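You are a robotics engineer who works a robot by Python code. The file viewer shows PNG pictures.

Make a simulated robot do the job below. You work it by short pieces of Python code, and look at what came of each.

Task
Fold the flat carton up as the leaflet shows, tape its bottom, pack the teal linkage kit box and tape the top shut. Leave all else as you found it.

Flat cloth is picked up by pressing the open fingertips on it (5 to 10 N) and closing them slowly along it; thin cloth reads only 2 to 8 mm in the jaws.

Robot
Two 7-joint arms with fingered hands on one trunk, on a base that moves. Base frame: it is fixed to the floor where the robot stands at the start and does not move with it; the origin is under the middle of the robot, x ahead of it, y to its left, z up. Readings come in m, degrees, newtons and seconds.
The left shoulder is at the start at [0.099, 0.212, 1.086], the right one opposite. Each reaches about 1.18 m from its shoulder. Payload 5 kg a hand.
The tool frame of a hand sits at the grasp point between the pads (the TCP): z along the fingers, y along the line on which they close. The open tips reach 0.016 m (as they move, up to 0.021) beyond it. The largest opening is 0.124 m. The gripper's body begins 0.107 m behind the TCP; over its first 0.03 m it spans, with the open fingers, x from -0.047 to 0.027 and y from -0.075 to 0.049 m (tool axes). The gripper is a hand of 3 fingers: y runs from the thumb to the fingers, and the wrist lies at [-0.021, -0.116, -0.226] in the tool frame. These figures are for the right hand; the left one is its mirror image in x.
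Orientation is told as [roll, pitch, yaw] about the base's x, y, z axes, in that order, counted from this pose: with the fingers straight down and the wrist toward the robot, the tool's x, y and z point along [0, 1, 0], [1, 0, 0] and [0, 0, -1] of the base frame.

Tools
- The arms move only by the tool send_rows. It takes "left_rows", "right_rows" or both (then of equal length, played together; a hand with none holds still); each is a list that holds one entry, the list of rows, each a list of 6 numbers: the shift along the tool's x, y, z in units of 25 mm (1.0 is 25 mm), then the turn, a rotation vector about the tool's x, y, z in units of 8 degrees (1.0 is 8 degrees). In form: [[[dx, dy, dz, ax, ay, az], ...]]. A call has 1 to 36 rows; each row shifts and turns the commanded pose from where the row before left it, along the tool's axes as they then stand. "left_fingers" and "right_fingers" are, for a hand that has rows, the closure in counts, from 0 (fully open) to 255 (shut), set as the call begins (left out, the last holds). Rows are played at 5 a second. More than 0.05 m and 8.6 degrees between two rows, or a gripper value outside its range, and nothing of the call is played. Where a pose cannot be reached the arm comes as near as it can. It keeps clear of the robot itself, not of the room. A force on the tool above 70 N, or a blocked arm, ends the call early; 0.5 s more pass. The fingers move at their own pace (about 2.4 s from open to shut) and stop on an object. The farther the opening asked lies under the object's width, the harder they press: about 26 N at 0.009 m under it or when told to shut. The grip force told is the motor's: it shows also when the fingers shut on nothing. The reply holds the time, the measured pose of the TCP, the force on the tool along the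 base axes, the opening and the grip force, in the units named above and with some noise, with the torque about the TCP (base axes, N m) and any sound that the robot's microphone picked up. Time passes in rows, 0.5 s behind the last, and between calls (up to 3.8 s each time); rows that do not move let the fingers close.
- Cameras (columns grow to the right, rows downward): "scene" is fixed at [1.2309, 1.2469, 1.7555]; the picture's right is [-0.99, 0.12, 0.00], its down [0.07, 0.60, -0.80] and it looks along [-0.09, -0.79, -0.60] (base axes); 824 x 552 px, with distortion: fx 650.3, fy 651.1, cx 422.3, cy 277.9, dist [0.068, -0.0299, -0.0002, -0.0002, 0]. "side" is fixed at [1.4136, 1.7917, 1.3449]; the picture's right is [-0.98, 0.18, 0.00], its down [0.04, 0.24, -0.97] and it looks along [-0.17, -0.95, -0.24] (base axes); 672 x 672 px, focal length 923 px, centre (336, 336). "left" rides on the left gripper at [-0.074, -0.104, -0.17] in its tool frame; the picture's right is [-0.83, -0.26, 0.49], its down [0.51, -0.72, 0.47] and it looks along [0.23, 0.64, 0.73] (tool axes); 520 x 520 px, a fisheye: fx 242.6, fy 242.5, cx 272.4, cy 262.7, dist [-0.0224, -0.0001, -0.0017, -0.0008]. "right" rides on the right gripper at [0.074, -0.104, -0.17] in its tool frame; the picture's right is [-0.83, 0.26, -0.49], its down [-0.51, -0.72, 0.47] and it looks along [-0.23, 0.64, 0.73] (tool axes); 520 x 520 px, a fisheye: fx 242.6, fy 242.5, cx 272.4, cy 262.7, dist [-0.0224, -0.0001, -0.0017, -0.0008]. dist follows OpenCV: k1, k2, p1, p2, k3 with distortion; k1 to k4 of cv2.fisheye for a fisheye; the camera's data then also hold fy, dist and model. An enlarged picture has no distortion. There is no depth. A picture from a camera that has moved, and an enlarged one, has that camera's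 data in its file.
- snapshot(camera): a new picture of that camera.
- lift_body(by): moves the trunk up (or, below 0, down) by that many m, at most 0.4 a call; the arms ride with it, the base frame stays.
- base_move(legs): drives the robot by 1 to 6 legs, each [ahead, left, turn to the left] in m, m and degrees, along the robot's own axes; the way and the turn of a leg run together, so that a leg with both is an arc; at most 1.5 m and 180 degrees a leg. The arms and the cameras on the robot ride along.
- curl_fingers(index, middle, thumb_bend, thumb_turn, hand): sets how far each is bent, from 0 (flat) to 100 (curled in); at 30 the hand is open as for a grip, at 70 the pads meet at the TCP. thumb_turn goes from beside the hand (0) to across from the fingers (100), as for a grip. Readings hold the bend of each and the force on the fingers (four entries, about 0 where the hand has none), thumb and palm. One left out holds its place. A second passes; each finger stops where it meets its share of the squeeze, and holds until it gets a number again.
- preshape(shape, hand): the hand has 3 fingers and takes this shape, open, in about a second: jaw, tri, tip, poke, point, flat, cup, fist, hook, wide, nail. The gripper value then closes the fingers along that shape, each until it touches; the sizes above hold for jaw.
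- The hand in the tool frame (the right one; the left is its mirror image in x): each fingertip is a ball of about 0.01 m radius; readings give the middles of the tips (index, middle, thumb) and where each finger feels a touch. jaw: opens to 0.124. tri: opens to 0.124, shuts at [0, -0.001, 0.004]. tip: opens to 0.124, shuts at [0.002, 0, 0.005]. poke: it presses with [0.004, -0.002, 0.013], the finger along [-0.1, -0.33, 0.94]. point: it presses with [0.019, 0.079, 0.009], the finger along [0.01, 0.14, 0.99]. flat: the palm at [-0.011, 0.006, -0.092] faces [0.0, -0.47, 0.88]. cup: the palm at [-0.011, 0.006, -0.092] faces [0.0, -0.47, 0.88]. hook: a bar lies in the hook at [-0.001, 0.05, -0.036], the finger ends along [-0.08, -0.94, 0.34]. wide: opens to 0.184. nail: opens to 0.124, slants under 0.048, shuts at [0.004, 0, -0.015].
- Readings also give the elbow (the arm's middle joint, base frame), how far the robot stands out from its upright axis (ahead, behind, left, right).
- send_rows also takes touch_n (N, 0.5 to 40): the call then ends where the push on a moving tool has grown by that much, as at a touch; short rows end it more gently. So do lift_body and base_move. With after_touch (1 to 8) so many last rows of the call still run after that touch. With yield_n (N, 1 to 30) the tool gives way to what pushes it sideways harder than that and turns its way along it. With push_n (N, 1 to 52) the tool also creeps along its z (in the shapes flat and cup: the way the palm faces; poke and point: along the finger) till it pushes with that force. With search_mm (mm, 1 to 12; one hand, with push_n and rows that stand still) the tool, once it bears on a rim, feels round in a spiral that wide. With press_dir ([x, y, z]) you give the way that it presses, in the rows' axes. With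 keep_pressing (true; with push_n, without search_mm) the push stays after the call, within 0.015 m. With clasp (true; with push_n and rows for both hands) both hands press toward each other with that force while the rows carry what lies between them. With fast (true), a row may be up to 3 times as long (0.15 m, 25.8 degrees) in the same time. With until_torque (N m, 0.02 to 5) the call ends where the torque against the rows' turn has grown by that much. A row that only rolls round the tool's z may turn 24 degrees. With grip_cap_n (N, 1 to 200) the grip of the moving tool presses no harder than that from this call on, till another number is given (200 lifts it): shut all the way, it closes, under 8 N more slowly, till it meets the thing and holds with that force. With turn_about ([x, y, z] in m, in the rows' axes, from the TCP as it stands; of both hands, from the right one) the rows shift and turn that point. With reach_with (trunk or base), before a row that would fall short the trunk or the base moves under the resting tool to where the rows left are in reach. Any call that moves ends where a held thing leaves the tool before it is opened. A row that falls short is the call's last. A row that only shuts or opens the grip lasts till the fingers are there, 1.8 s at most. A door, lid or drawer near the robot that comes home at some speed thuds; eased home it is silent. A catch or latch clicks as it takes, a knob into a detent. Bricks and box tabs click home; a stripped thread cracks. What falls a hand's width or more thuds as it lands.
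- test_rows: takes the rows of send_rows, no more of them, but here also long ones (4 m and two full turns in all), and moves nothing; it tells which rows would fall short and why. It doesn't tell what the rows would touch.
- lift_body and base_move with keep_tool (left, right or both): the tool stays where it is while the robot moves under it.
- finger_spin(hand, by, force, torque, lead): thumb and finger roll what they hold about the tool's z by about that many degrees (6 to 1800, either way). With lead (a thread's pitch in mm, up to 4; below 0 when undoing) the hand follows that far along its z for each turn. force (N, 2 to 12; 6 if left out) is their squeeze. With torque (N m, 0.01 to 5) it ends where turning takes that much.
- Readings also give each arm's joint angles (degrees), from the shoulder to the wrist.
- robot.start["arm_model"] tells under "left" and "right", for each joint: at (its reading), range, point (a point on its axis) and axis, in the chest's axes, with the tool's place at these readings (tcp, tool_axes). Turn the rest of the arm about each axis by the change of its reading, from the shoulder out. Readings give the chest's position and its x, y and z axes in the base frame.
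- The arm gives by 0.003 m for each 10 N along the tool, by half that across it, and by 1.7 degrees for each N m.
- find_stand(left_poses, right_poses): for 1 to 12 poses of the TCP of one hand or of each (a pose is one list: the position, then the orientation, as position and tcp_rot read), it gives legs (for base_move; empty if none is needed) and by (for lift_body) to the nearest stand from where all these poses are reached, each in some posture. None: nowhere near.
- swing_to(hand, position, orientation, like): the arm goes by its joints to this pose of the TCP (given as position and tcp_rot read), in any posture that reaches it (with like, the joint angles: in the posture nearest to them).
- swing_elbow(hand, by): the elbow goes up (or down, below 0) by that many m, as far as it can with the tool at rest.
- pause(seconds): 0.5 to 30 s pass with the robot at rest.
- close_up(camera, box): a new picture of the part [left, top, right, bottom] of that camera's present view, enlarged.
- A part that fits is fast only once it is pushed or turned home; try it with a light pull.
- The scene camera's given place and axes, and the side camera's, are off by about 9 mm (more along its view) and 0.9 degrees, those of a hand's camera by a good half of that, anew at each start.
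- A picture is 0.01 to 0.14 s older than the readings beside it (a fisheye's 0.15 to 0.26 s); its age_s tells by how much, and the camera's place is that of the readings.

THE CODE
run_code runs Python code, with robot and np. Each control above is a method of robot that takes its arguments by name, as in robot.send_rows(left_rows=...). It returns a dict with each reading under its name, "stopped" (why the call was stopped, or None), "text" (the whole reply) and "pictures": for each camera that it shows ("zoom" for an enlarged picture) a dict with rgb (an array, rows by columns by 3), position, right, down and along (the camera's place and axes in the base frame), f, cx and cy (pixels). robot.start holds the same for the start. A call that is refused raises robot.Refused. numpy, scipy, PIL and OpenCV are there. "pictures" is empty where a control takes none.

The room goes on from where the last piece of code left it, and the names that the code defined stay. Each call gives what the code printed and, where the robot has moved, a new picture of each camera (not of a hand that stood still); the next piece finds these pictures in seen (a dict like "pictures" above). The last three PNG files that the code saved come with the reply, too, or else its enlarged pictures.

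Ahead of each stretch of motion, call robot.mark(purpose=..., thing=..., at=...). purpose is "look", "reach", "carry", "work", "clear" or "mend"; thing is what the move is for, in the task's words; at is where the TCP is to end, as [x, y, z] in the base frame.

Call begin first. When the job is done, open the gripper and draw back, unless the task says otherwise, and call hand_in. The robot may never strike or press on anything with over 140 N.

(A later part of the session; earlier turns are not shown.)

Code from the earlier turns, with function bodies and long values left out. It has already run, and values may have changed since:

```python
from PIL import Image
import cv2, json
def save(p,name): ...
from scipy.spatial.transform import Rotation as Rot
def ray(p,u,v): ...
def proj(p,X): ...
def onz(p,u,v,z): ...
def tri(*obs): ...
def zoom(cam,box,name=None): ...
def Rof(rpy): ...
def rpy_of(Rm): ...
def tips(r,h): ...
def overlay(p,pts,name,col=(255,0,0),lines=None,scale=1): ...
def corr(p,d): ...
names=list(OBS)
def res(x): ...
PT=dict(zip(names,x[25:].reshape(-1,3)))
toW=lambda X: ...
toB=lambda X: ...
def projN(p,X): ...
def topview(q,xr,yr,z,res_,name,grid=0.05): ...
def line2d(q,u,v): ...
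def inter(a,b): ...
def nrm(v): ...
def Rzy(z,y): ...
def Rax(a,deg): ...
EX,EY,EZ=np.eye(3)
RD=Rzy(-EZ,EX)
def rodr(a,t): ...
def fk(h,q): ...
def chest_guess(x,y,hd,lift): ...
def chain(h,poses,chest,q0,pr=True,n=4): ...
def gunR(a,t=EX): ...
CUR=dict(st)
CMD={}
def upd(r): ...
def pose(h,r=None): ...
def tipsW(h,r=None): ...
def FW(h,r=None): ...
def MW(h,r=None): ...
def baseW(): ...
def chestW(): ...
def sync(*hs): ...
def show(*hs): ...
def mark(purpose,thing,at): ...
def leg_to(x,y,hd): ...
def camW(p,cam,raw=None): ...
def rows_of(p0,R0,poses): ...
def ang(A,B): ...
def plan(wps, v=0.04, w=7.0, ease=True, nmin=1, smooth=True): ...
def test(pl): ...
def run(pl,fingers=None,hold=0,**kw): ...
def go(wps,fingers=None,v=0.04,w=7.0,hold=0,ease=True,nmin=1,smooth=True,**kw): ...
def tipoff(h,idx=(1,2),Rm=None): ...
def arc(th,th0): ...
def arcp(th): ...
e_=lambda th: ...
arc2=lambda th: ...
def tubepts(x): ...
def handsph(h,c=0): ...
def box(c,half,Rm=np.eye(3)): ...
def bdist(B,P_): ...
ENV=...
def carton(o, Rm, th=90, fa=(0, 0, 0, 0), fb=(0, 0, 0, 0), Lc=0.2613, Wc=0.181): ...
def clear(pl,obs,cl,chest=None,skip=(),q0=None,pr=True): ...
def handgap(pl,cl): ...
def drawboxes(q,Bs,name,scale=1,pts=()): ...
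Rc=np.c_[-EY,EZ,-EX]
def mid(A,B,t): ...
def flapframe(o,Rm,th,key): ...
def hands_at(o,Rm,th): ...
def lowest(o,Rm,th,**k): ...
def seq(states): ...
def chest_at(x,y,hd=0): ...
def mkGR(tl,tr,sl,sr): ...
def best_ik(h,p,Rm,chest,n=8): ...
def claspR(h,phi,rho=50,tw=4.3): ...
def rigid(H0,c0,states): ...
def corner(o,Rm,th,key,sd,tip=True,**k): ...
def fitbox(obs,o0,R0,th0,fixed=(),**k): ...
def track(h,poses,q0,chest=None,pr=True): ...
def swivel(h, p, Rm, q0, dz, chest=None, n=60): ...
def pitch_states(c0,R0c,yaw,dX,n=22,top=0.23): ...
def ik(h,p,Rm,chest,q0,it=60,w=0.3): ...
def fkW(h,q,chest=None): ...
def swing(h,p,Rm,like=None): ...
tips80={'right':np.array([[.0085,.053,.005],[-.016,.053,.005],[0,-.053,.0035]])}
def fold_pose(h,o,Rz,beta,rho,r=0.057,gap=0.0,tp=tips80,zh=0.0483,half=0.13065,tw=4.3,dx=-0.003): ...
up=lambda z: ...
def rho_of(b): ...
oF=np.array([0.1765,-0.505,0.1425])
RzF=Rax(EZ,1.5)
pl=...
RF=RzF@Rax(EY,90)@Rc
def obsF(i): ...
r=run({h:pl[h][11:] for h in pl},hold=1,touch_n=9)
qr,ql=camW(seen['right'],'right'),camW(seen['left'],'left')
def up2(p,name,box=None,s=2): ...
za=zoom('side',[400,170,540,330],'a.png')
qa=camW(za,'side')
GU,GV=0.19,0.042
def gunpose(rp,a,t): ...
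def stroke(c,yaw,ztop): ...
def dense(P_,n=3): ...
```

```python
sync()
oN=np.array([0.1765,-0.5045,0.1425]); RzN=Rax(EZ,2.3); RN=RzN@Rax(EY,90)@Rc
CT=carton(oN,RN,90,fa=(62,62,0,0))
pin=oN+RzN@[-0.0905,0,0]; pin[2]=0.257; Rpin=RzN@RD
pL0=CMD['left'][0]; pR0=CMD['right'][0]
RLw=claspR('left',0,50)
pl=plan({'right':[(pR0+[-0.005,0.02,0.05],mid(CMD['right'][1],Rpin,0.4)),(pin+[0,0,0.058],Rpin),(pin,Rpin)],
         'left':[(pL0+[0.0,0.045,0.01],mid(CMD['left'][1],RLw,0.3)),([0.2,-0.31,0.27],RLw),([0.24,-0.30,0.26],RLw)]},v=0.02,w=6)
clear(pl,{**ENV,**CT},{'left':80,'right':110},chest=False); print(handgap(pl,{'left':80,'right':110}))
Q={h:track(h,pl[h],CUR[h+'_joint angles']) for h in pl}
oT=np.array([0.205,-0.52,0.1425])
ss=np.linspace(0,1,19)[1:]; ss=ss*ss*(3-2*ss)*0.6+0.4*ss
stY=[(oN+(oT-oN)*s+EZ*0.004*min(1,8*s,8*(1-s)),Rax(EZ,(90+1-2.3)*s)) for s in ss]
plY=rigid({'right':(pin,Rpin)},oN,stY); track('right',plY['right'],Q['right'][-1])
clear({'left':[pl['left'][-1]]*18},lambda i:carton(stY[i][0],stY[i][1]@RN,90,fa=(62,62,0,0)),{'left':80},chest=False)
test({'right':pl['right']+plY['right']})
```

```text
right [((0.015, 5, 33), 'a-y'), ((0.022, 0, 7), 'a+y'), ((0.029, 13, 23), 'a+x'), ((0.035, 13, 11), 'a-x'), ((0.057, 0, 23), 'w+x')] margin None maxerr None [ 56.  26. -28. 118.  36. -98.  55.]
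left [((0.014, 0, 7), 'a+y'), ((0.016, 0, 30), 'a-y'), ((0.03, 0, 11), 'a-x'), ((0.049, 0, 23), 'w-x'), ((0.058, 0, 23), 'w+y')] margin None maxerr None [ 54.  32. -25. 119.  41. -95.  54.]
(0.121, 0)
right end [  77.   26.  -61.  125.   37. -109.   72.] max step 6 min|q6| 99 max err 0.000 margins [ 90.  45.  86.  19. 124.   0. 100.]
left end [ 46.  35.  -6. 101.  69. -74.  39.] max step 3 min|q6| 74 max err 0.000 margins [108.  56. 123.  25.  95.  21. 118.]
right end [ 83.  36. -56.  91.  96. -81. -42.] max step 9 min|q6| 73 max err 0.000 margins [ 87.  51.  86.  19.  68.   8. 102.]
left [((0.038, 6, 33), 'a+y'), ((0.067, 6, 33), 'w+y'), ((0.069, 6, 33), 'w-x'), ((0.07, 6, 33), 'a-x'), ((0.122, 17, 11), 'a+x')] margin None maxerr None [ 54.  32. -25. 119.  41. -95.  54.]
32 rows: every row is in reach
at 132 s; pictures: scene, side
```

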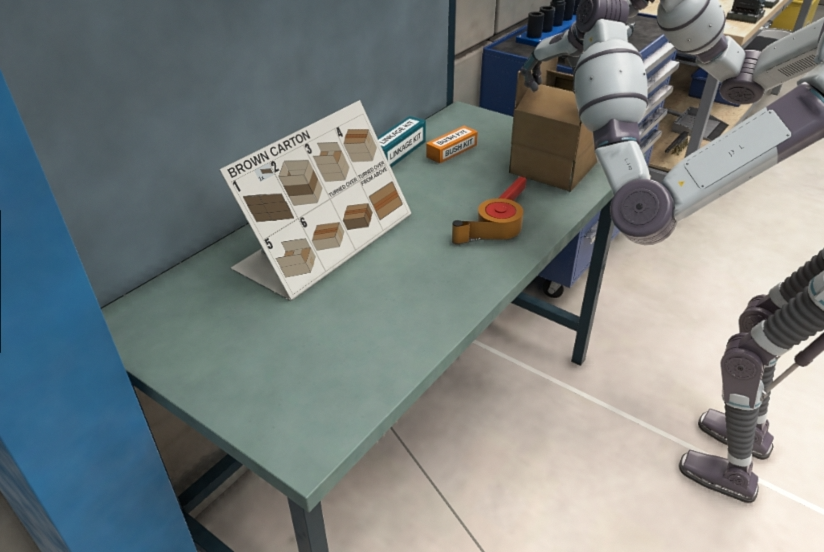

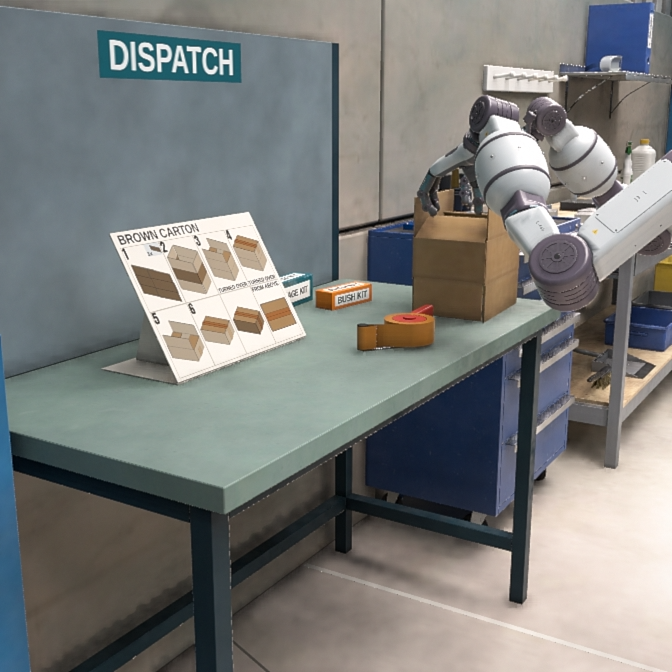

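```python
Rpin=RzN@Rax(EX,15)@RD
pl=plan({'right':[(pR0+[-0.005,0.02,0.05],mid(CMD['right'][1],Rpin,0.4)),(pin+[0,0,0.058],Rpin),(pin,Rpin)],
         'left':[(pL0+[0.0,0.045,0.01],mid(CMD['left'][1],RLw,0.3)),([0.2,-0.31,0.27],RLw),([0.24,-0.30,0.26],RLw)]},v=0.018,w=6)
clear(pl,{**ENV,**CT},{'left':80,'right':110},chest=False)
Q={h:track(h,pl[h],CUR[h+'_joint angles']) for h in pl}
plY=rigid({'right':(pin,Rpin)},oN,stY); track('right',plY['right'],Q['right'][-1])
mark('reach','carton',pin)
run(pl,fingers={'right':130},hold=1); show()
```

```text
right [((0.015, 6, 33), 'a-y'), ((0.022, 0, 7), 'a+y'), ((0.028, 14, 23), 'a+x'), ((0.035, 14, 11), 'a-x'), ((0.056, 0, 23), 'w+x')] margin None maxerr None [ 56.  26. -28. 118.  36. -98.  55.]
left [((0.014, 0, 7), 'a+y'), ((0.016, 0, 30), 'a-y'), ((0.03, 0, 11), 'a-x'), ((0.049, 0, 23), 'w-x'), ((0.058, 0, 23), 'w+y')] margin None maxerr None [ 54.  32. -25. 119.  41. -95.  54.]
right end [  62.   25.  -44.  128.   33. -103.   66.] max step 2 min|q6| 99 max err 0.000 margins [104.  44. 103.  16. 126.   5. 106.]
left end [ 46.  35.  -6. 101.  69. -74.  40.] max step 3 min|q6| 74 max err 0.000 margins [108.  56. 123.  25.  95.  21. 118.]
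right end [ 78.  27. -44.  79.  95. -99. -39.] max step 8 min|q6| 83 max err 0.000 margins [ 92.  49. 103.  16.  69.  14. 108.]
t 135.8 stopped: None
left p [ 0.2405 -0.3009  0.2588] z [ 0.   -0.76 -0.64] y [ 1.    0.05 -0.06] F [-0.2  0.6 -0.1] M [0.01 0.01 0.02] w 0.0847 g 0.1 ff [0.1, 0.0, 0.1, 0.0, 0.1, 0.0] q [ 46.  33.  -4. 101.  67. -76.  38.]
right p [ 0.0864 -0.5092  0.2558] z [-0.01  0.26 -0.97] y [ 1.    0.04 -0.  ] F [-0.3  0.4 -0.3] M [-0.04  0.04 -0.03] w 0.0599 g 0.0 ff [0.1, 0.1, 0.1, 0.1, 0.1, 0.0] q [ 67.  29. -50. 128.  37. -99.  72.]
at 136 s; pictures: scene, right, left, side
```

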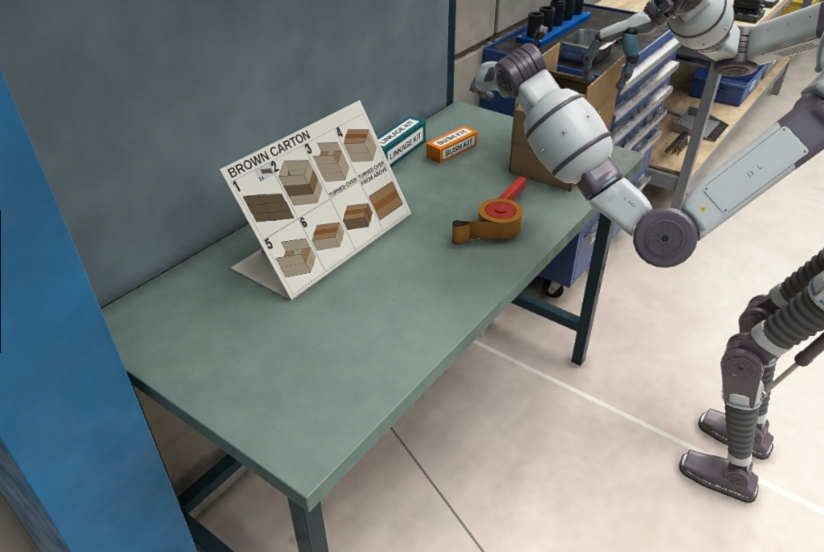

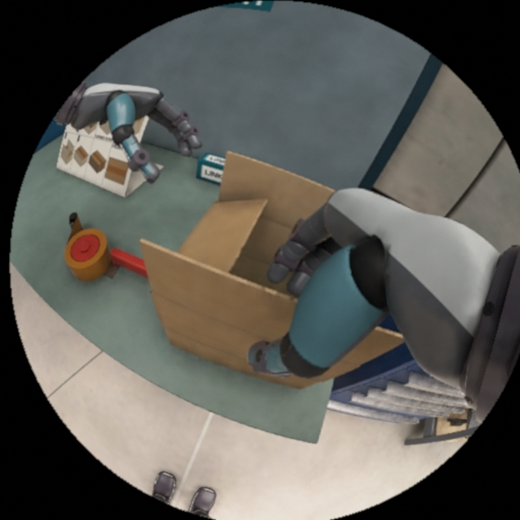

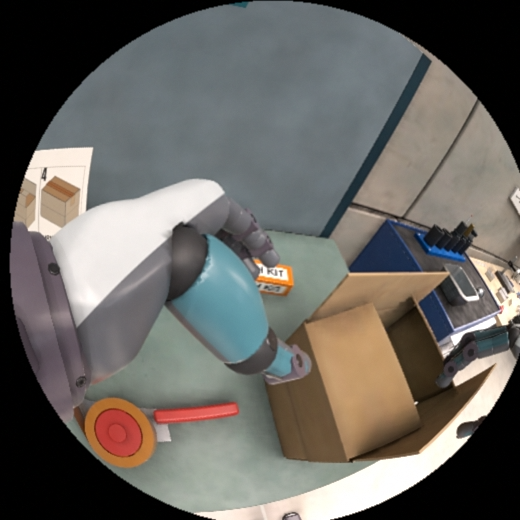

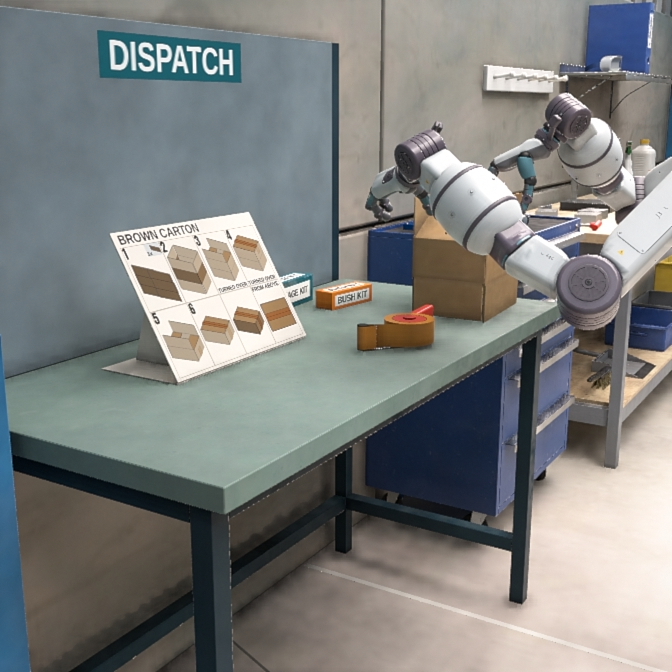

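```python
L5,R5=seen['left'],seen['right']
zl5=zoom('left',[75,370,250,480],'a.png'); 
zr5=zoom('right',[50,110,230,290],'b.png')
zl6=zoom('left',[250,220,360,330],'c.png')
for nm,z,c in[('zl5',zl5,'left'),('zr5',zr5,'right'),('zl6',zl6,'left')]:
    q=camW(z,c); print(nm,{n:np.round(proj(q,toW(PT[n]))).tolist() for n in names if n[0]!='c' and np.all(np.abs(proj(q,toW(PT[n]))-260)<260)})
print([np.round(proj(camW(zr5,'right'),t)) for t in tipsW('left')])
```

```text
zl5 {'lBR': [302.0, 45.0], 'hub': [297.0, 248.0], 'roller': [152.0, 201.0]}
zr5 {'lTL': [147.0, 184.0], 'lTR': [336.0, 269.0], 'lBR': [316.0, 409.0], 'lBL': [162.0, 341.0], 'lbR': [365.0, 379.0], 'lbL': [240.0, 324.0], 'bTFL': [432.0, 419.0], 'bTFR': [483.0, 448.0], 'bTBL': [442.0, 410.0], 'bTBR': [491.0, 438.0], 'bBFL': [430.0, 432.0], 'bBFR': [479.0, 459.0], 'tTFR': [476.0, 404.0], 'tTBR': [481.0, 395.0], 'tBFR': [471.0, 423.0], 'tTFL': [404.0, 376.0], 'tTBL': [413.0, 368.0], 'tBFL': [404.0, 397.0], 'hub': [253.0, 462.0], 'roller': [227.0, 422.0]}
zl6 {'bTFR': [202.0, 294.0], 'bTBR': [192.0, 214.0], 'bBFR': [168.0, 343.0], 'tTFR': [35.0, 54.0], 'tBFR': [2.0, 142.0], 'tabBR': [382.0, 91.0]}
[array([399., 359.]), array([388., 367.]), array([350., 389.])]
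at 136 s; pictures: a.png, b.png, c.png
```

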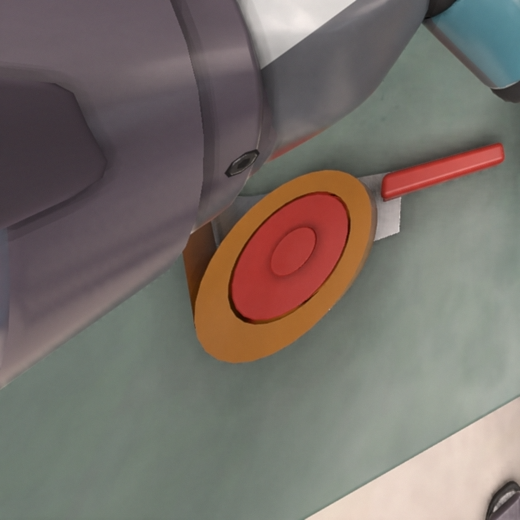

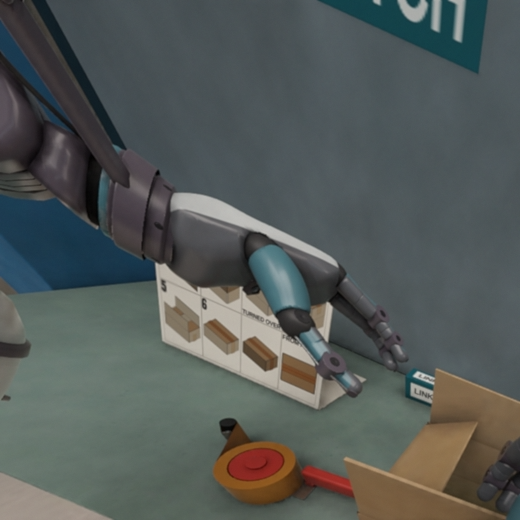

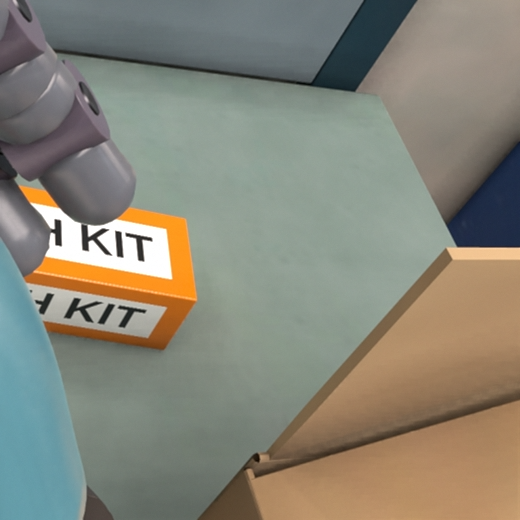

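```python
topview(camW(zl5,'left'),(0.08,0.22),(-0.32,-0.04),0.044,0.0003,'a.png',0.02)
mark('carry','carton',plY['right'][-1][0])
r=run({'right':[CMD['right']]*7},fingers={'right':255},grip_cap_n=15); show('right')
if 0.0<=CUR['right_grip_width']<0.01 and CUR['right_grasp_force']>5:
    r=run(plY,hold=1); show('right')
```

```text
t 140.1 stopped: None
right p [ 0.0864 -0.5092  0.2558] z [-0.01  0.26 -0.97] y [1.   0.04 0.  ] F [0.6 0.7 0.6] M [-0.01  0.01 -0.02] w 0.0 g 14.9 ff [8.1, 4.0, 0.0, 0.0, 12.5, 0.1] q [ 67.  29. -50. 128.  37. -99.  72.]
t 144.3 stopped: None
right p [ 0.2073 -0.6124  0.2568] z [-0.26 -0.   -0.97] y [-0.02  1.    0.  ] F [0.  0.4 0. ] M [ 0.04  0.   -0.01] w 0.0 g 15.2 ff [8.9, 4.0, 0.0, 0.1, 12.9, 0.1] q [ 79.  28. -46.  79.  96. -98. -39.]
at 144 s; pictures: scene, right, side, a.png
```

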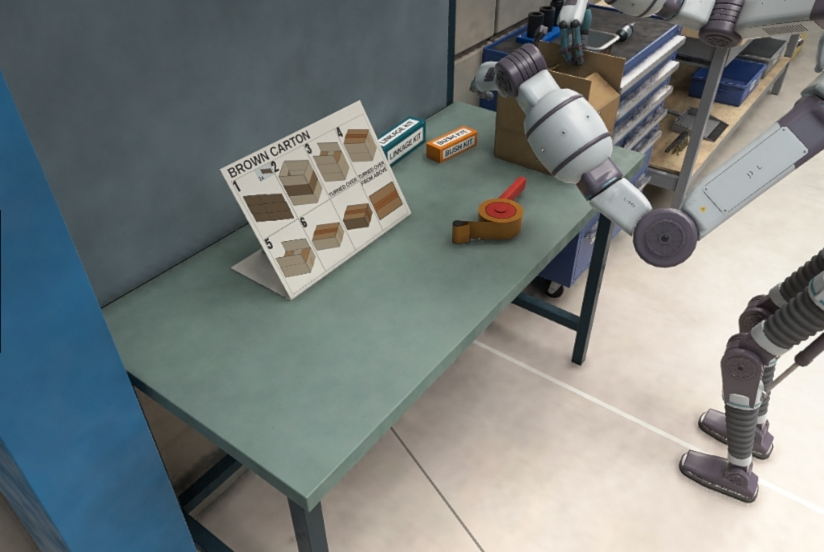

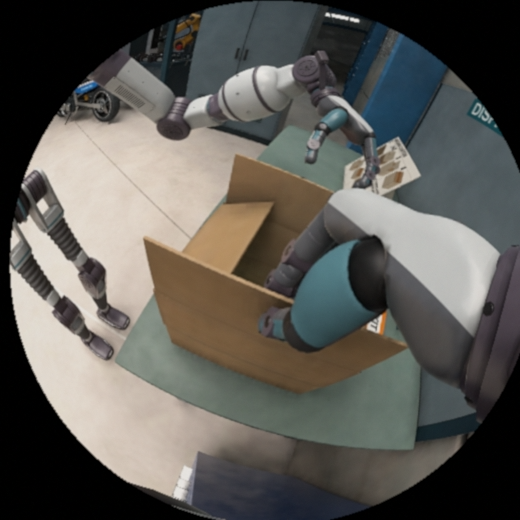

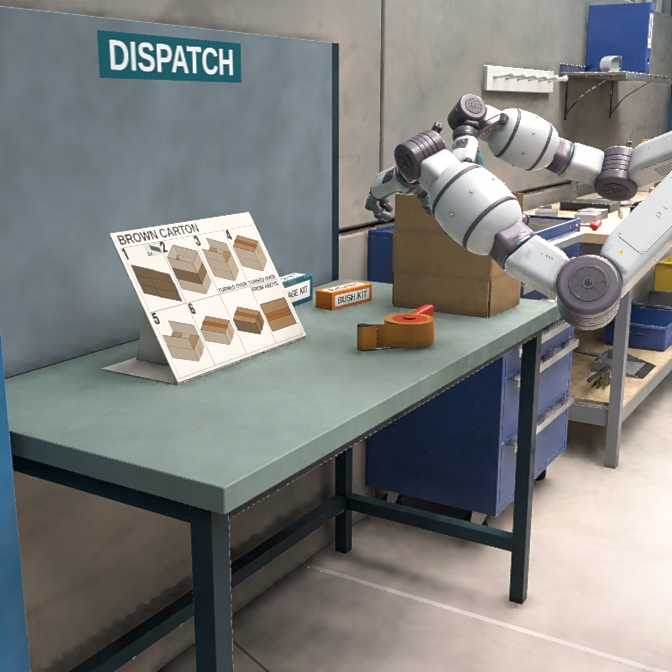

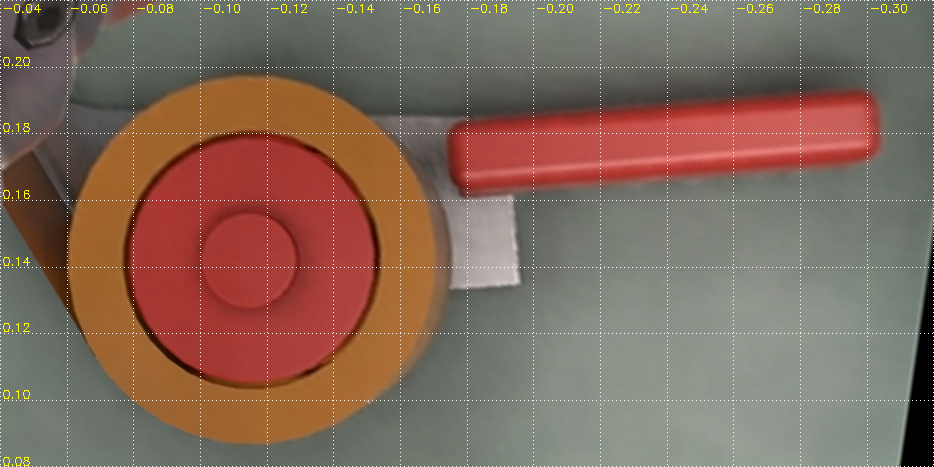

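```python
pl_=robot.snapshot(camera='left')['pictures']['left']; ql=camW(pl_,'left'); qr=camW(seen['right'],'right')
oB=np.array([0.2055,-0.522,0.1425]); RB_=Rax(EZ,1.0)
CT=carton(oB,RB_,90,fa=(62,62,0,0))
drawboxes(ql,CT.values(),'a.png',scale=2); drawboxes(qr,CT.values(),'b.png',scale=2)
za=zoom('side',[380,170,540,330]); drawboxes(camW(za,'side'),CT.values(),'c.png')
```

```text
at 144 s; pictures: a.png, b.png, c.png
```

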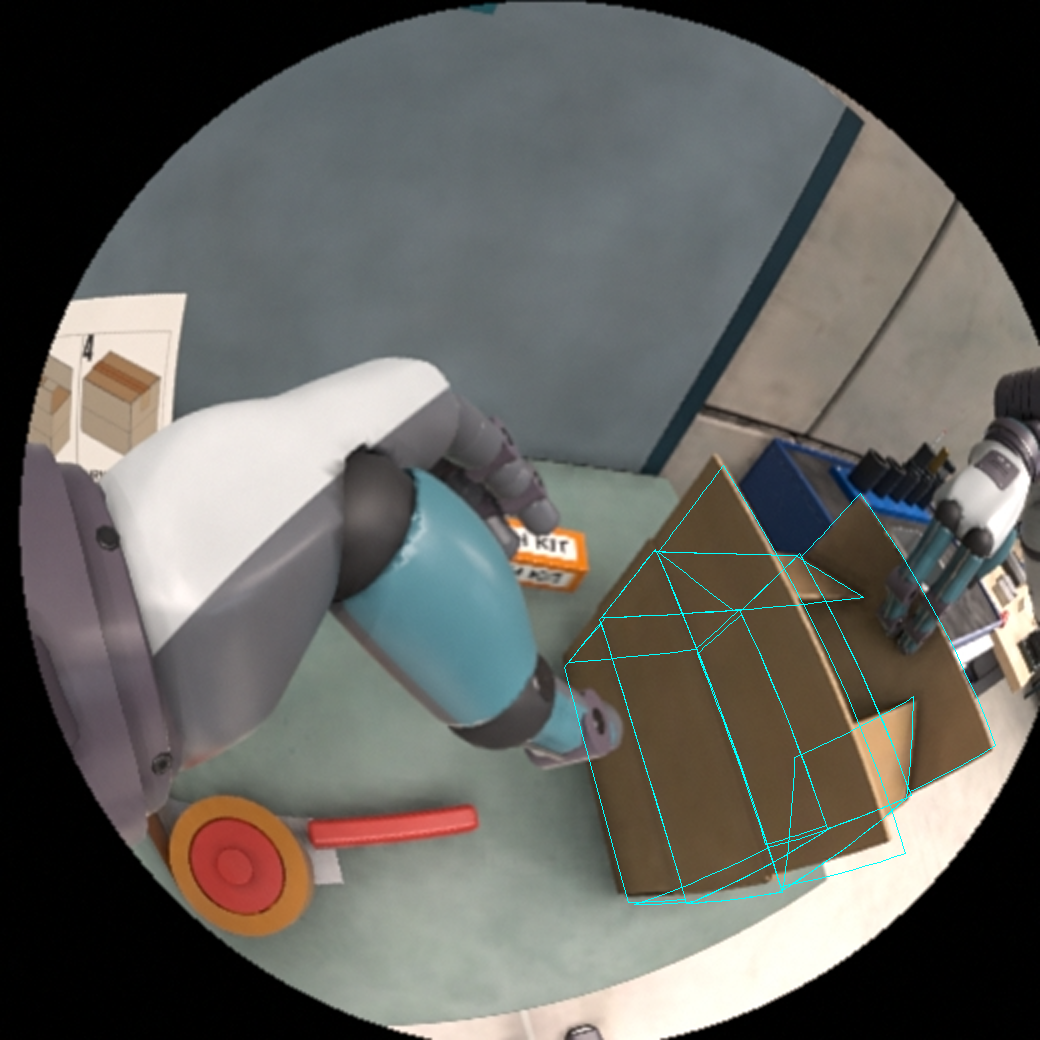

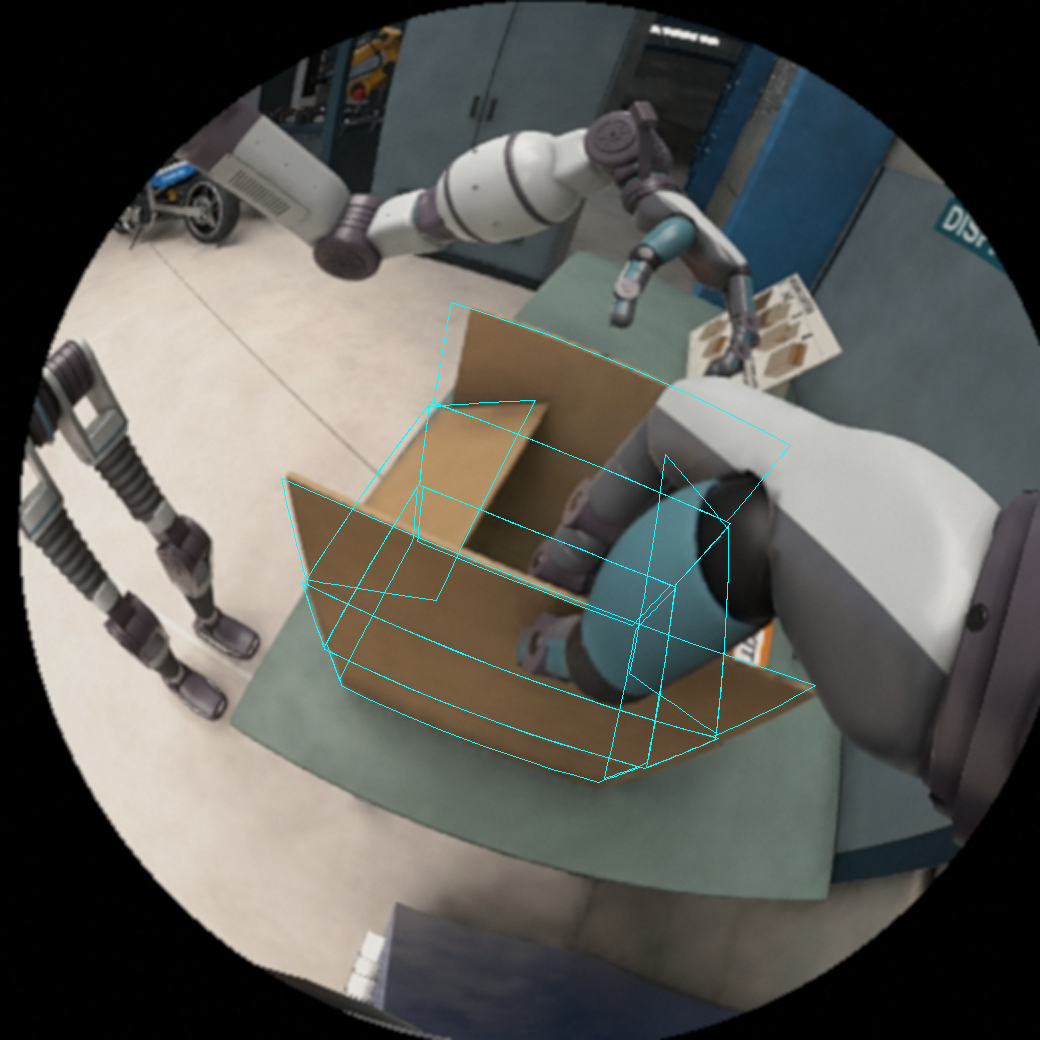

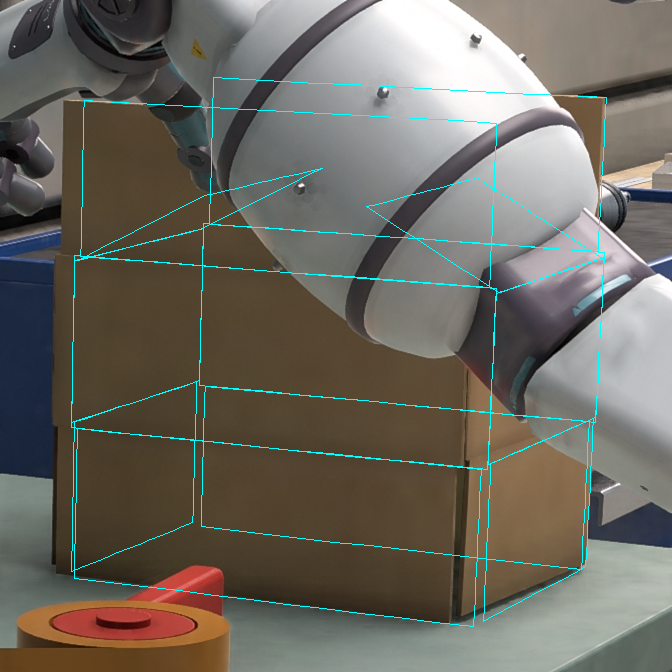

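```python
h2=lambda u,v:((u+0.5)/2-0.5,(v+0.5)/2-0.5)
qa=camW(za,'side')
ob=[(ql,'a+y',1,h2(717,456)),(ql,'a+y',-1,h2(887,841)),(ql,'b+y',-1,h2(619,893)),(ql,'b+y',1,h2(565,665)),(ql,'a-y',1,h2(862,493)),(ql,'a-y',-1,h2(992,749)),
(qr,'a-y',-1,h2(288,474)),(qr,'a-y',1,h2(815,690)),(qr,'b-y',-1,h2(345,685)),(qr,'b-y',1,h2(607,783)),(qr,'a+y',-1,h2(469,310)),
(qa,'a+y',1,(64,100)),(qa,'b+y',-1,(452,624)),(qa,'b+y',1,(57,573)),(qa,'a-y',-1,(605,97))]
oB,RB_,thB=fitbox(ob,oB,RB_,85,fixed=[up(0.1425)]); yawB=np.degrees(Rot.from_matrix(RB_).as_rotvec()[2]); print(oB,thB,yawB)
RzB=Rax(EZ,yawB); tB=RzB@EX; nB=RzB@EY; shear=0.181*np.cos(np.radians(thB)); print('shear',shear)
tp156={'right':np.array([[.0081,.034,.005],[-.0157,.0335,.005],[0,-.0345,.004]])}
def long_left(o,Rz,beta,rho,r,s,gap=0.0):
    t,n_=Rz@EX,Rz@EY; hinge=o+n_*0.0905+EZ*0.0513+t*s; b=np.radians(beta); u=EZ*np.cos(b)-n_*np.sin(b); n=n_*np.cos(b)+EZ*np.sin(b)
    Rm=Rz@claspR('left',0,rho); tt=tips80['left']@Rm.T
    return hinge+u*(r-(tt[[0,2]]@u).mean())+n*(0.0125+gap-(tt@n).min()),Rm
def long_right(o,Rz,beta,tilt,r,s,gap=0.0):
    t,n_=Rz@EX,Rz@EY; hinge=o-n_*0.0905+EZ*0.0513+t*s; b=np.radians(beta); u=EZ*np.cos(b)+n_*np.sin(b); n=-n_*np.cos(b)+EZ*np.sin(b)
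    Rm=Rz@Rax(EX,tilt)@Rzy(-EZ,EY)
    return hinge+u*r+n*(0.013+gap)-Rm@tp156['right'][2],Rm
bet=[0,4,10,17,25,33,41,49,57,65,72,78,83,87]
sH=0.075
def sq(b): return shear/2*(1-1.15*min(1,b/60))
seqL=[long_left(oB,RzB,b,55,0.055,0.058+sq(b)-shear/2) for b in bet]
seqR=[long_right(oB,RzB,b,35,0.057,sH-sq(b)+shear/2-0.007) for b in bet]
preL=long_left(oB,RzB,0,55,0.055,0.058,gap=0.008); preR=long_right(oB,RzB,0,35,0.057,sH-0.007,gap=0.008)
sync('left')
plP=plan({'left':[(CMD['left'][0]*0.7+preL[0]*0.3,mid(CMD['left'][1],preL[1],0.3)),preL],'right':[(CMD['right'][0]+[0.01,0,0],mid(CMD['right'][1],preR[1],0.15)),preR]},v=0.012,w=5)
plP['right']=[CMD['right']]*3+plP['right']; plP['left']=plan({'left':[preL]},nmin=len(plP['right']))['left']
CT=carton(oB,RB_,thB,fa=(62,62,0,0))
clear({h:plP[h][3:] for h in plP},CT,{'left':80,'right':156},chest=False)
plF={'left':seqL,'right':seqR}
clear(plF,lambda i:carton(oB,RB_,90,fa=(max(62,bet[i]),)*2+(bet[i],)*2),{'left':80,'right':156},chest=False); print(handgap(plF,{'left':80,'right':156}))
for h in plP: track(h,plP[h]+plF[h],CUR[h+'_joint angles'])
print(len(plP['left']),len(plP['right']),seqR[-1][0],seqL[-1][0])
```

```text
fit max px 4.7
[ 0.2116 -0.5207  0.1424] 87.4842380172061 -0.18343880858281805
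shear 0.007944854249859492
left [((0.009, 11, 11), 'a+y'), ((0.032, 11, 23), 'a+x'), ((0.038, 11, 23), 'w+y'), ((0.047, 11, 23), 'w+x'), ((0.051, 11, 33), 'a-x')] margin None maxerr None [ 46.  33.  -4. 101.  67. -76.  38.]
right [((0.009, 11, 33), 'a-y'), ((0.019, 5, 23), 'a+x'), ((0.033, 0, 11), 'a-x'), ((0.048, 8, 33), 'w-y'), ((0.074, 11, 33), 'w+x')] margin None maxerr None [ 79.  28. -46.  79.  96. -98. -39.]
left [((0.001, 13, 23), 'a+y'), ((0.003, 9, 23), 'a+x'), ((0.02, 13, 22), 'w+x'), ((0.021, 13, 20), 'w+y'), ((0.036, 13, 11), 'a-y')] margin None maxerr None [ 46.  33.  -4. 101.  67. -76.  38.]
right [((-0.002, 9, 33), 'a+x'), ((0.0, 8, 33), 'a-y'), ((0.02, 8, 23), 'a+y'), ((0.025, 13, 30), 'w-y'), ((0.049, 13, 33), 'w+x')] margin None maxerr None [ 79.  28. -46.  79.  96. -98. -39.]
(0.008, 13)
left end [ 47.  22. -16. 101.  56. -67.  48.] max step 1 min|q6| 67 max err 0.000 margins [111.  45. 131.  43.  97.  39. 124.]
right end [ 67.  22. -34.  73. 105. -74. -63.] max step 3 min|q6| 74 max err 0.000 margins [ 91.  45. 101.  64.  55.  18. 109.]
15 15 [ 0.2841 -0.5292  0.2327] [ 0.2652 -0.4777  0.2275]
at 144 s; pictures: none, as the robot has not moved
```

```python
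shear=0.011; sH=0.06; sLc=0.066
def sq(b): return -shear*min(1,b/60)
tilts=[35]*9+[33,30,26,22,18]
seqL=[long_left(oB,RzB,b,55,0.055-0.008*max(0,(b-50)/37),sLc+shear/2+sq(b)) for b in bet]
seqR=[long_right(oB,RzB,b,tl_,0.057,sH-shear/2) for b,tl_ in zip(bet,tilts)]
preL=long_left(oB,RzB,0,55,0.055,sLc+shear/2,gap=0.008); preR=long_right(oB,RzB,0,35,0.057,sH-shear/2,gap=0.008)
plP=plan({'right':[(CMD['right'][0]+[0.008,0,0],mid(CMD['right'][1],preR[1],0.15)),preR]},v=0.012,w=5)
plP['right']=[CMD['right']]*3+plP['right']; plP['left']=plan({'left':[preL]},nmin=len(plP['right']))['left']
plF={'left':seqL,'right':seqR}
clear(plF,lambda i:carton(oB,RB_,90,fa=(max(62,bet[i]),)*2+(bet[i],)*2),{'left':80,'right':156},chest=False); print(handgap(plF,{'left':80,'right':156}))
mark('reach','long bottom flaps',preR[0])
run(plP,fingers={'right':156},grip_cap_n=200); show()
mark('work','long bottom flaps',seqR[-1][0])
r=run({h:plF[h][:9] for h in plF},touch_n=12); show()
```

```text
left [((0.001, 13, 23), 'a+y'), ((0.004, 13, 23), 'a+x'), ((0.015, 13, 23), 'w+x'), ((0.017, 13, 20), 'w+y'), ((0.042, 12, 11), 'a-y')] margin None maxerr None [ 46.  33.  -4. 101.  67. -76.  38.]
right [((-0.01, 9, 33), 'a+x'), ((0.0, 8, 33), 'a-y'), ((0.02, 8, 23), 'a+y'), ((0.034, 12, 30), 'w-y'), ((0.058, 13, 23), 'w+y')] margin None maxerr None [ 79.  28. -46.  79.  96. -98. -39.]
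(0.019, 13)
t 147.2 stopped: None
left p [ 0.2837 -0.4027  0.25  ] z [ 0.   -0.82 -0.57] y [ 1.    0.04 -0.06] F [0.1 0.5 0. ] M [-0.03  0.03  0.01] w 0.0847 g 0.3 ff [0.0, 0.0, 0.0, 0.0, 0.0, 0.0] q [ 49.  24. -10.  97.  62. -71.  42.]
right p [ 0.2671 -0.6073  0.2736] z [-0.    0.57 -0.82] y [0.   0.82 0.57] F [0.9 0.  0.2] M [0.   0.   0.01] w 0.0473 g 0.0 ff [0.0, 0.1, 0.0, 0.0, 0.1, 0.1] q [ 66.  27. -28.  77. 107. -79. -60.]
STOPPED stopped in row 5 (left hand): the force on the tool changed by as much as was asked; the commanded pose now lies on the row's line, as far along as the tool got
t 149.0 stopped: stopped in row 5 (left hand): the force on the tool changed by as much as was asked; the commanded pose now lies on the row's line, as far along as the tool got
left p [ 0.2811 -0.4183  0.2516] z [-0.02 -0.82 -0.58] y [ 1.    0.03 -0.07] F [-1.   6.9 -1.4] M [ 0.05 -0.05 -0.42] w 0.0842 g 0.1 ff [1.3, 0.0, 0.1, 0.1, 6.6, 0.0] q [ 50.  24. -11.  97.  61. -72.  43.]
right p [ 0.268  -0.5905  0.277 ] z [ 0.    0.57 -0.82] y [0.   0.82 0.57] F [ 1.2 -8.1 -0.8] M [-0.14 -0.06  0.01] w 0.0499 g 0.0 ff [0.1, 0.1, 0.0, 0.0, 7.5, 0.1] q [ 67.  26. -29.  77. 106. -79. -59.]
at 149 s; pictures: scene, right, left, side
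```

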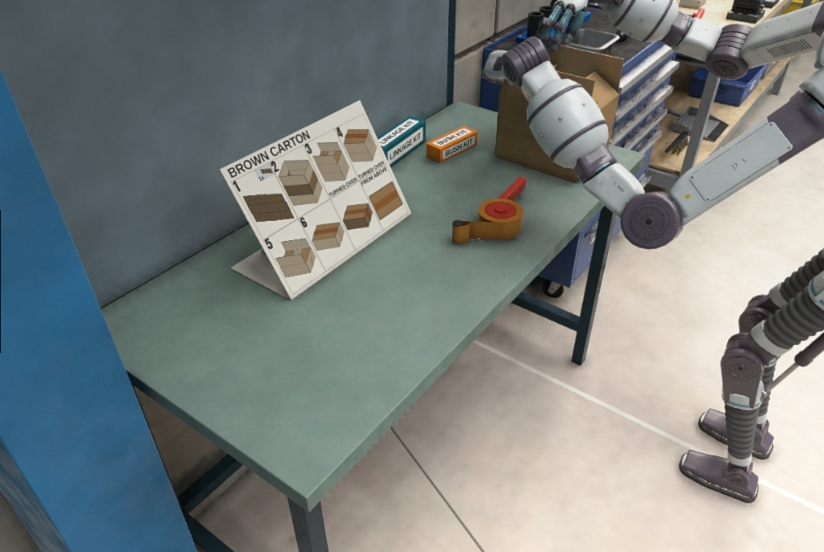

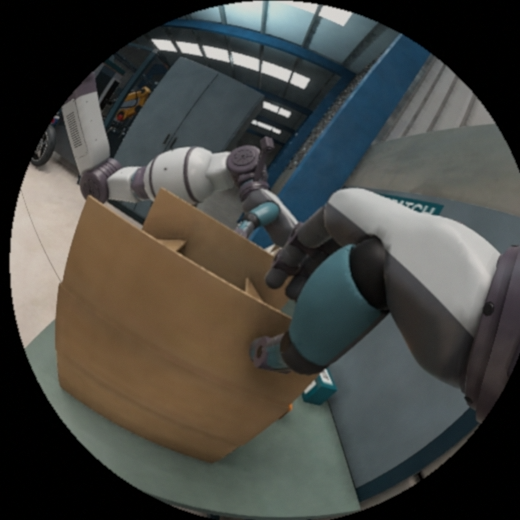

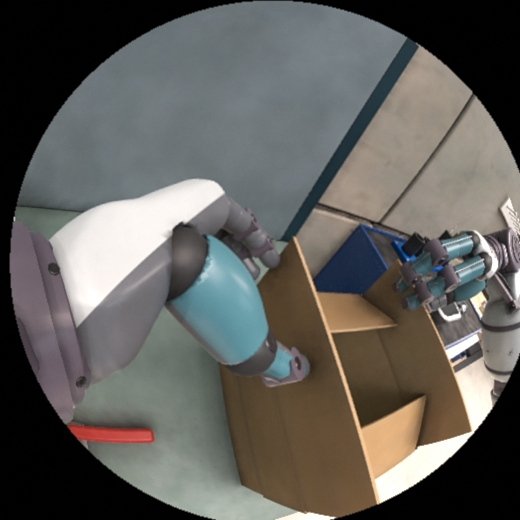

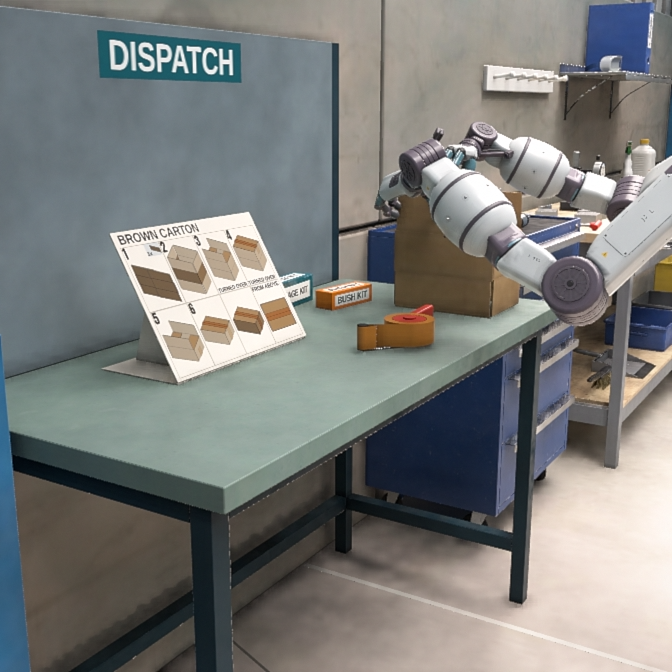

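```python
sync()
tp0={'left':np.array([[-.009,.0716,.0043],[.016,.0714,.0049],[0,-.072,.002]])}
def press_short(o,Rz,z,lat=0.047,rho=3):
    return np.array([*(o+Rz@[0,lat,0])[:2],z]),Rz@Rax(EX,-rho)@RD
pLc,RLc=CMD['left']; pRc,RRc=CMD['right']
over=press_short(oB,RzB,0.312,0.075,14); top=press_short(oB,RzB,0.262); down=press_short(oB,RzB,0.194)
r0=long_right(oB,RzB,0,35,0.057,0.055,gap=0.004); r1=long_right(oB,RzB,0,60,0.06,0.03,gap=0.005)
pl=plan({'left':[(pLc+[0,0.02,0],RLc),(oB*[1,1,0]+[0.02,0.125,0.305],mid(RLc,over[1],0.6)),over,top],'right':[r0,(r0[0]*0.5+r1[0]*0.5,mid(r0[1],r1[1],0.5)),r1,r1]},v=0.018,w=6)
CT=carton(oB,RB_,88,fa=(62,62,0,0))
clear({h:pl[h][3:] for h in pl},CT,{'left':0,'right':156},chest=False); print(handgap(pl,{'left':0,'right':156}))
Q={h:track(h,pl[h],CUR[h+'_joint angles'])[-1] for h in pl}
betR=[0,5,12,20,28,36,44,52,59,65]
plR={'right':[long_right(oB,RzB,b,60,0.06,0.03) for b in betR],'left':[down]*len(betR)}
clear(plR,lambda i:carton(oB,RB_,90,fa=(102,102,0,betR[i])),{'left':0,'right':156},chest=False); print(handgap(plR,{'left':0,'right':156}))
for h in plR: track(h,plR[h],Q[h])
clear({'right':plR['right']},ENV,{'right':156},q0=Q);
```

```text
left [((0.006, 7, 23), 'a+y'), ((0.018, 10, 23), 'a+x'), ((0.022, 10, 33), 'a-x'), ((0.058, 10, 23), 'w+y'), ((0.067, 0, 23), 'w+x')] margin None maxerr None [ 50.  24. -11.  97.  61. -72.  43.]
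right [((0.006, 10, 33), 'a-y'), ((0.019, 1, 33), 'a+x'), ((0.048, 1, 33), 'w-y'), ((0.077, 10, 33), 'a-x'), ((0.087, 0, 33), 'w+x')] margin None maxerr None [ 67.  26. -29.  77. 106. -79. -59.]
(0.094, 13)
left end [  70.   28.  -44.  111.   35. -100.   50.] max step 4 min|q6| 72 max err 0.000 margins [100.  47. 103.  32. 101.  15. 122.]
right end [ 54.  22. -15.  78. 121. -78. -69.] max step 2 min|q6| 77 max err 0.000 margins [104.  45. 119.  65.  42.  36. 103.]
right [((0.0, 5, 33), 'a-y'), ((0.027, 9, 30), 'w-y'), ((0.044, 9, 30), 'a+x'), ((0.077, 9, 30), 'a-x'), ((0.085, 9, 23), 'a+y')] margin None maxerr None [ 67.  26. -29.  77. 106. -79. -59.]
left [((-0.001, 9, 23), 'a+x'), ((0.001, 0, 33), 'a-x'), ((0.008, 9, 14), 'a+y'), ((0.016, 9, 23), 'w+y'), ((0.035, 9, 7), 'a-y')] margin None maxerr None [ 50.  24. -11.  97.  61. -72.  43.]
(0.026, 9)
right end [ 54.  18. -17.  78. 117. -75. -70.] max step 1 min|q6| 75 max err 0.000 margins [115.  41. 130.  65.  43.  38. 102.]
left end [ 66.  30. -48. 111.  32. -93.  52.] max step 6 min|q6| 93 max err 0.000 margins [104.  52.  99.  33. 132.  21. 120.]
right [((0.041, 9, 44), 'cab'), ((0.174, 9, 44), 'table'), ((0.267, 9, 33), 'bush'), ((0.317, 9, 33), 'gunh'), ((0.356, 9, 39), 'wall')] margin (37, 0.0, 0) maxerr 0.0 [ 53.  17. -16.  78. 116. -75. -70.]
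at 149 s; pictures: none, as the robot has not moved
```

```python
over=press_short(oB,RzB,0.318,0.075,14)
r1=long_right(oB,RzB,0,55,0.06,0.03,gap=0.005)
pl=plan({'left':[(pLc+[0,0.02,0],RLc),(oB*[1,1,0]+[0.02,0.13,0.31],mid(RLc,over[1],0.6)),over,top],'right':[r0,(r0[0]*0.5+r1[0]*0.5,mid(r0[1],r1[1],0.5)),r1,r1]},v=0.018,w=6)
mark('mend','short bottom flaps',down[0])
r=run({h:pl[h][:3] for h in pl})
if r['stopped']: pl=plan({'left':[(pLc+[0,0.02,0],RLc),(oB*[1,1,0]+[0.02,0.13,0.31],mid(RLc,over[1],0.6)),over,top],'right':[r0,(r0[0]*0.5+r1[0]*0.5,mid(r0[1],r1[1],0.5)),r1,r1]},v=0.018,w=6); r=run(pl,fingers={'left':0})
else: r=run({h:pl[h][3:] for h in pl},fingers={'left':0})
show(); print(tipsW('left'))
```

```text
t 153.2 stopped: None
left p [ 0.2122 -0.4776  0.2627] z [ 0.01 -0.06 -1.  ] y [1.   0.01 0.01] F [-0.6  0.2 -0.2] M [-0.01 -0.03  0.01] w 0.1218 g 0.1 ff [0.0, 0.0, 0.0, 0.0, 0.1, 0.1] q [  68.   26.  -41.  111.   32. -101.   49.]
right p [ 0.2397 -0.6105  0.2819] z [ 0.01  0.82 -0.57] y [-0.    0.57  0.82] F [ 0.8 -0.3  0.7] M [-0.01  0.01  0.  ] w 0.047 g 0.0 ff [0.1, 0.1, 0.1, 0.1, 0.1, 0.0] q [ 56.  24. -17.  79. 119. -77. -67.]
[[ 0.2834 -0.4853  0.2599]
 [ 0.283  -0.4602  0.2566]
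 [ 0.1398 -0.4783  0.2604]]
at 153 s; pictures: scene, right, left, side
```

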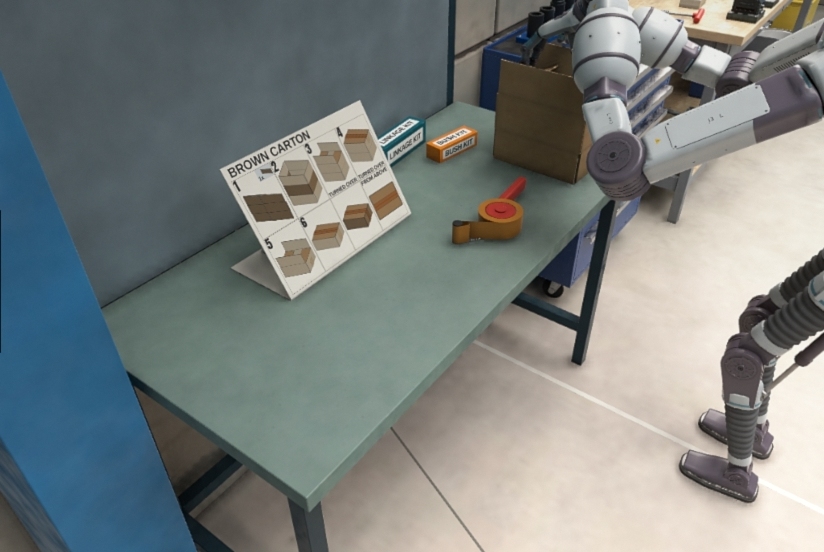

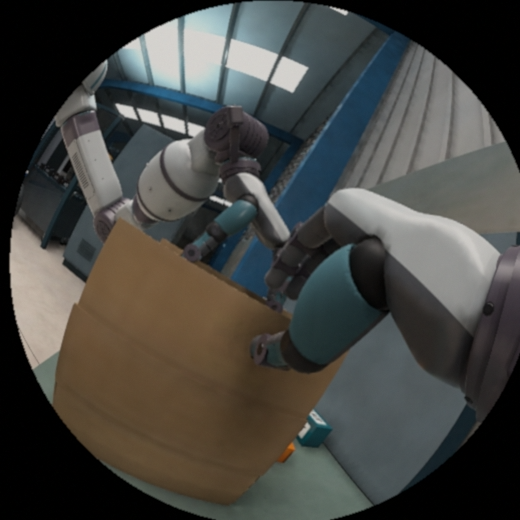

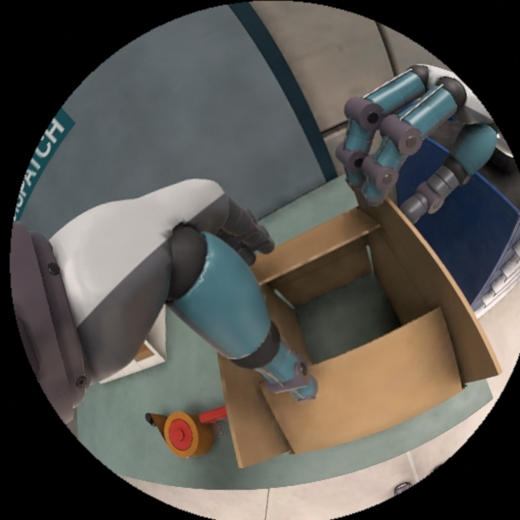

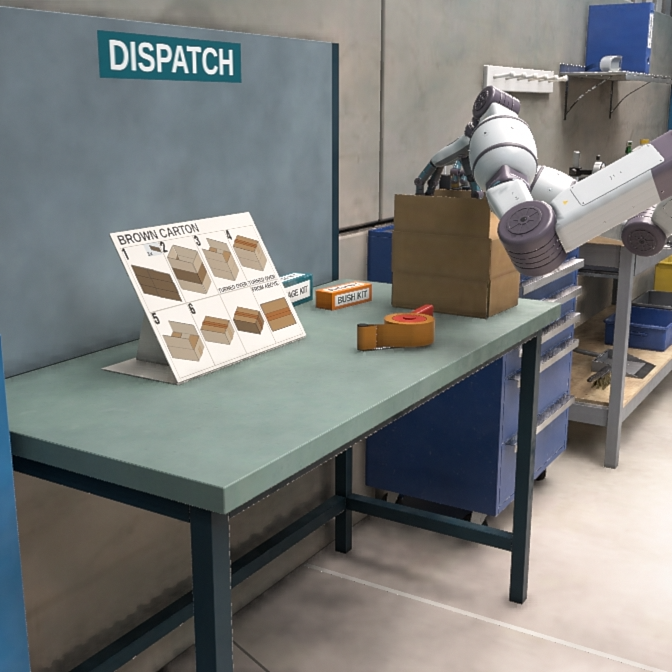

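```python
ql=camW(seen['left'],'left'); qr=camW(seen['right'],'right')
CT=carton(oB,RB_,88,fa=(62,62,0,0))
drawboxes(ql,CT.values(),'a.png',scale=2); drawboxes(qr,CT.values(),'b.png',scale=2)
za=zoom('side',[380,170,540,330]); qa=camW(za,'side'); drawboxes(qa,CT.values(),'c.png')
```

```text
at 153 s; pictures: a.png, b.png, c.png
```

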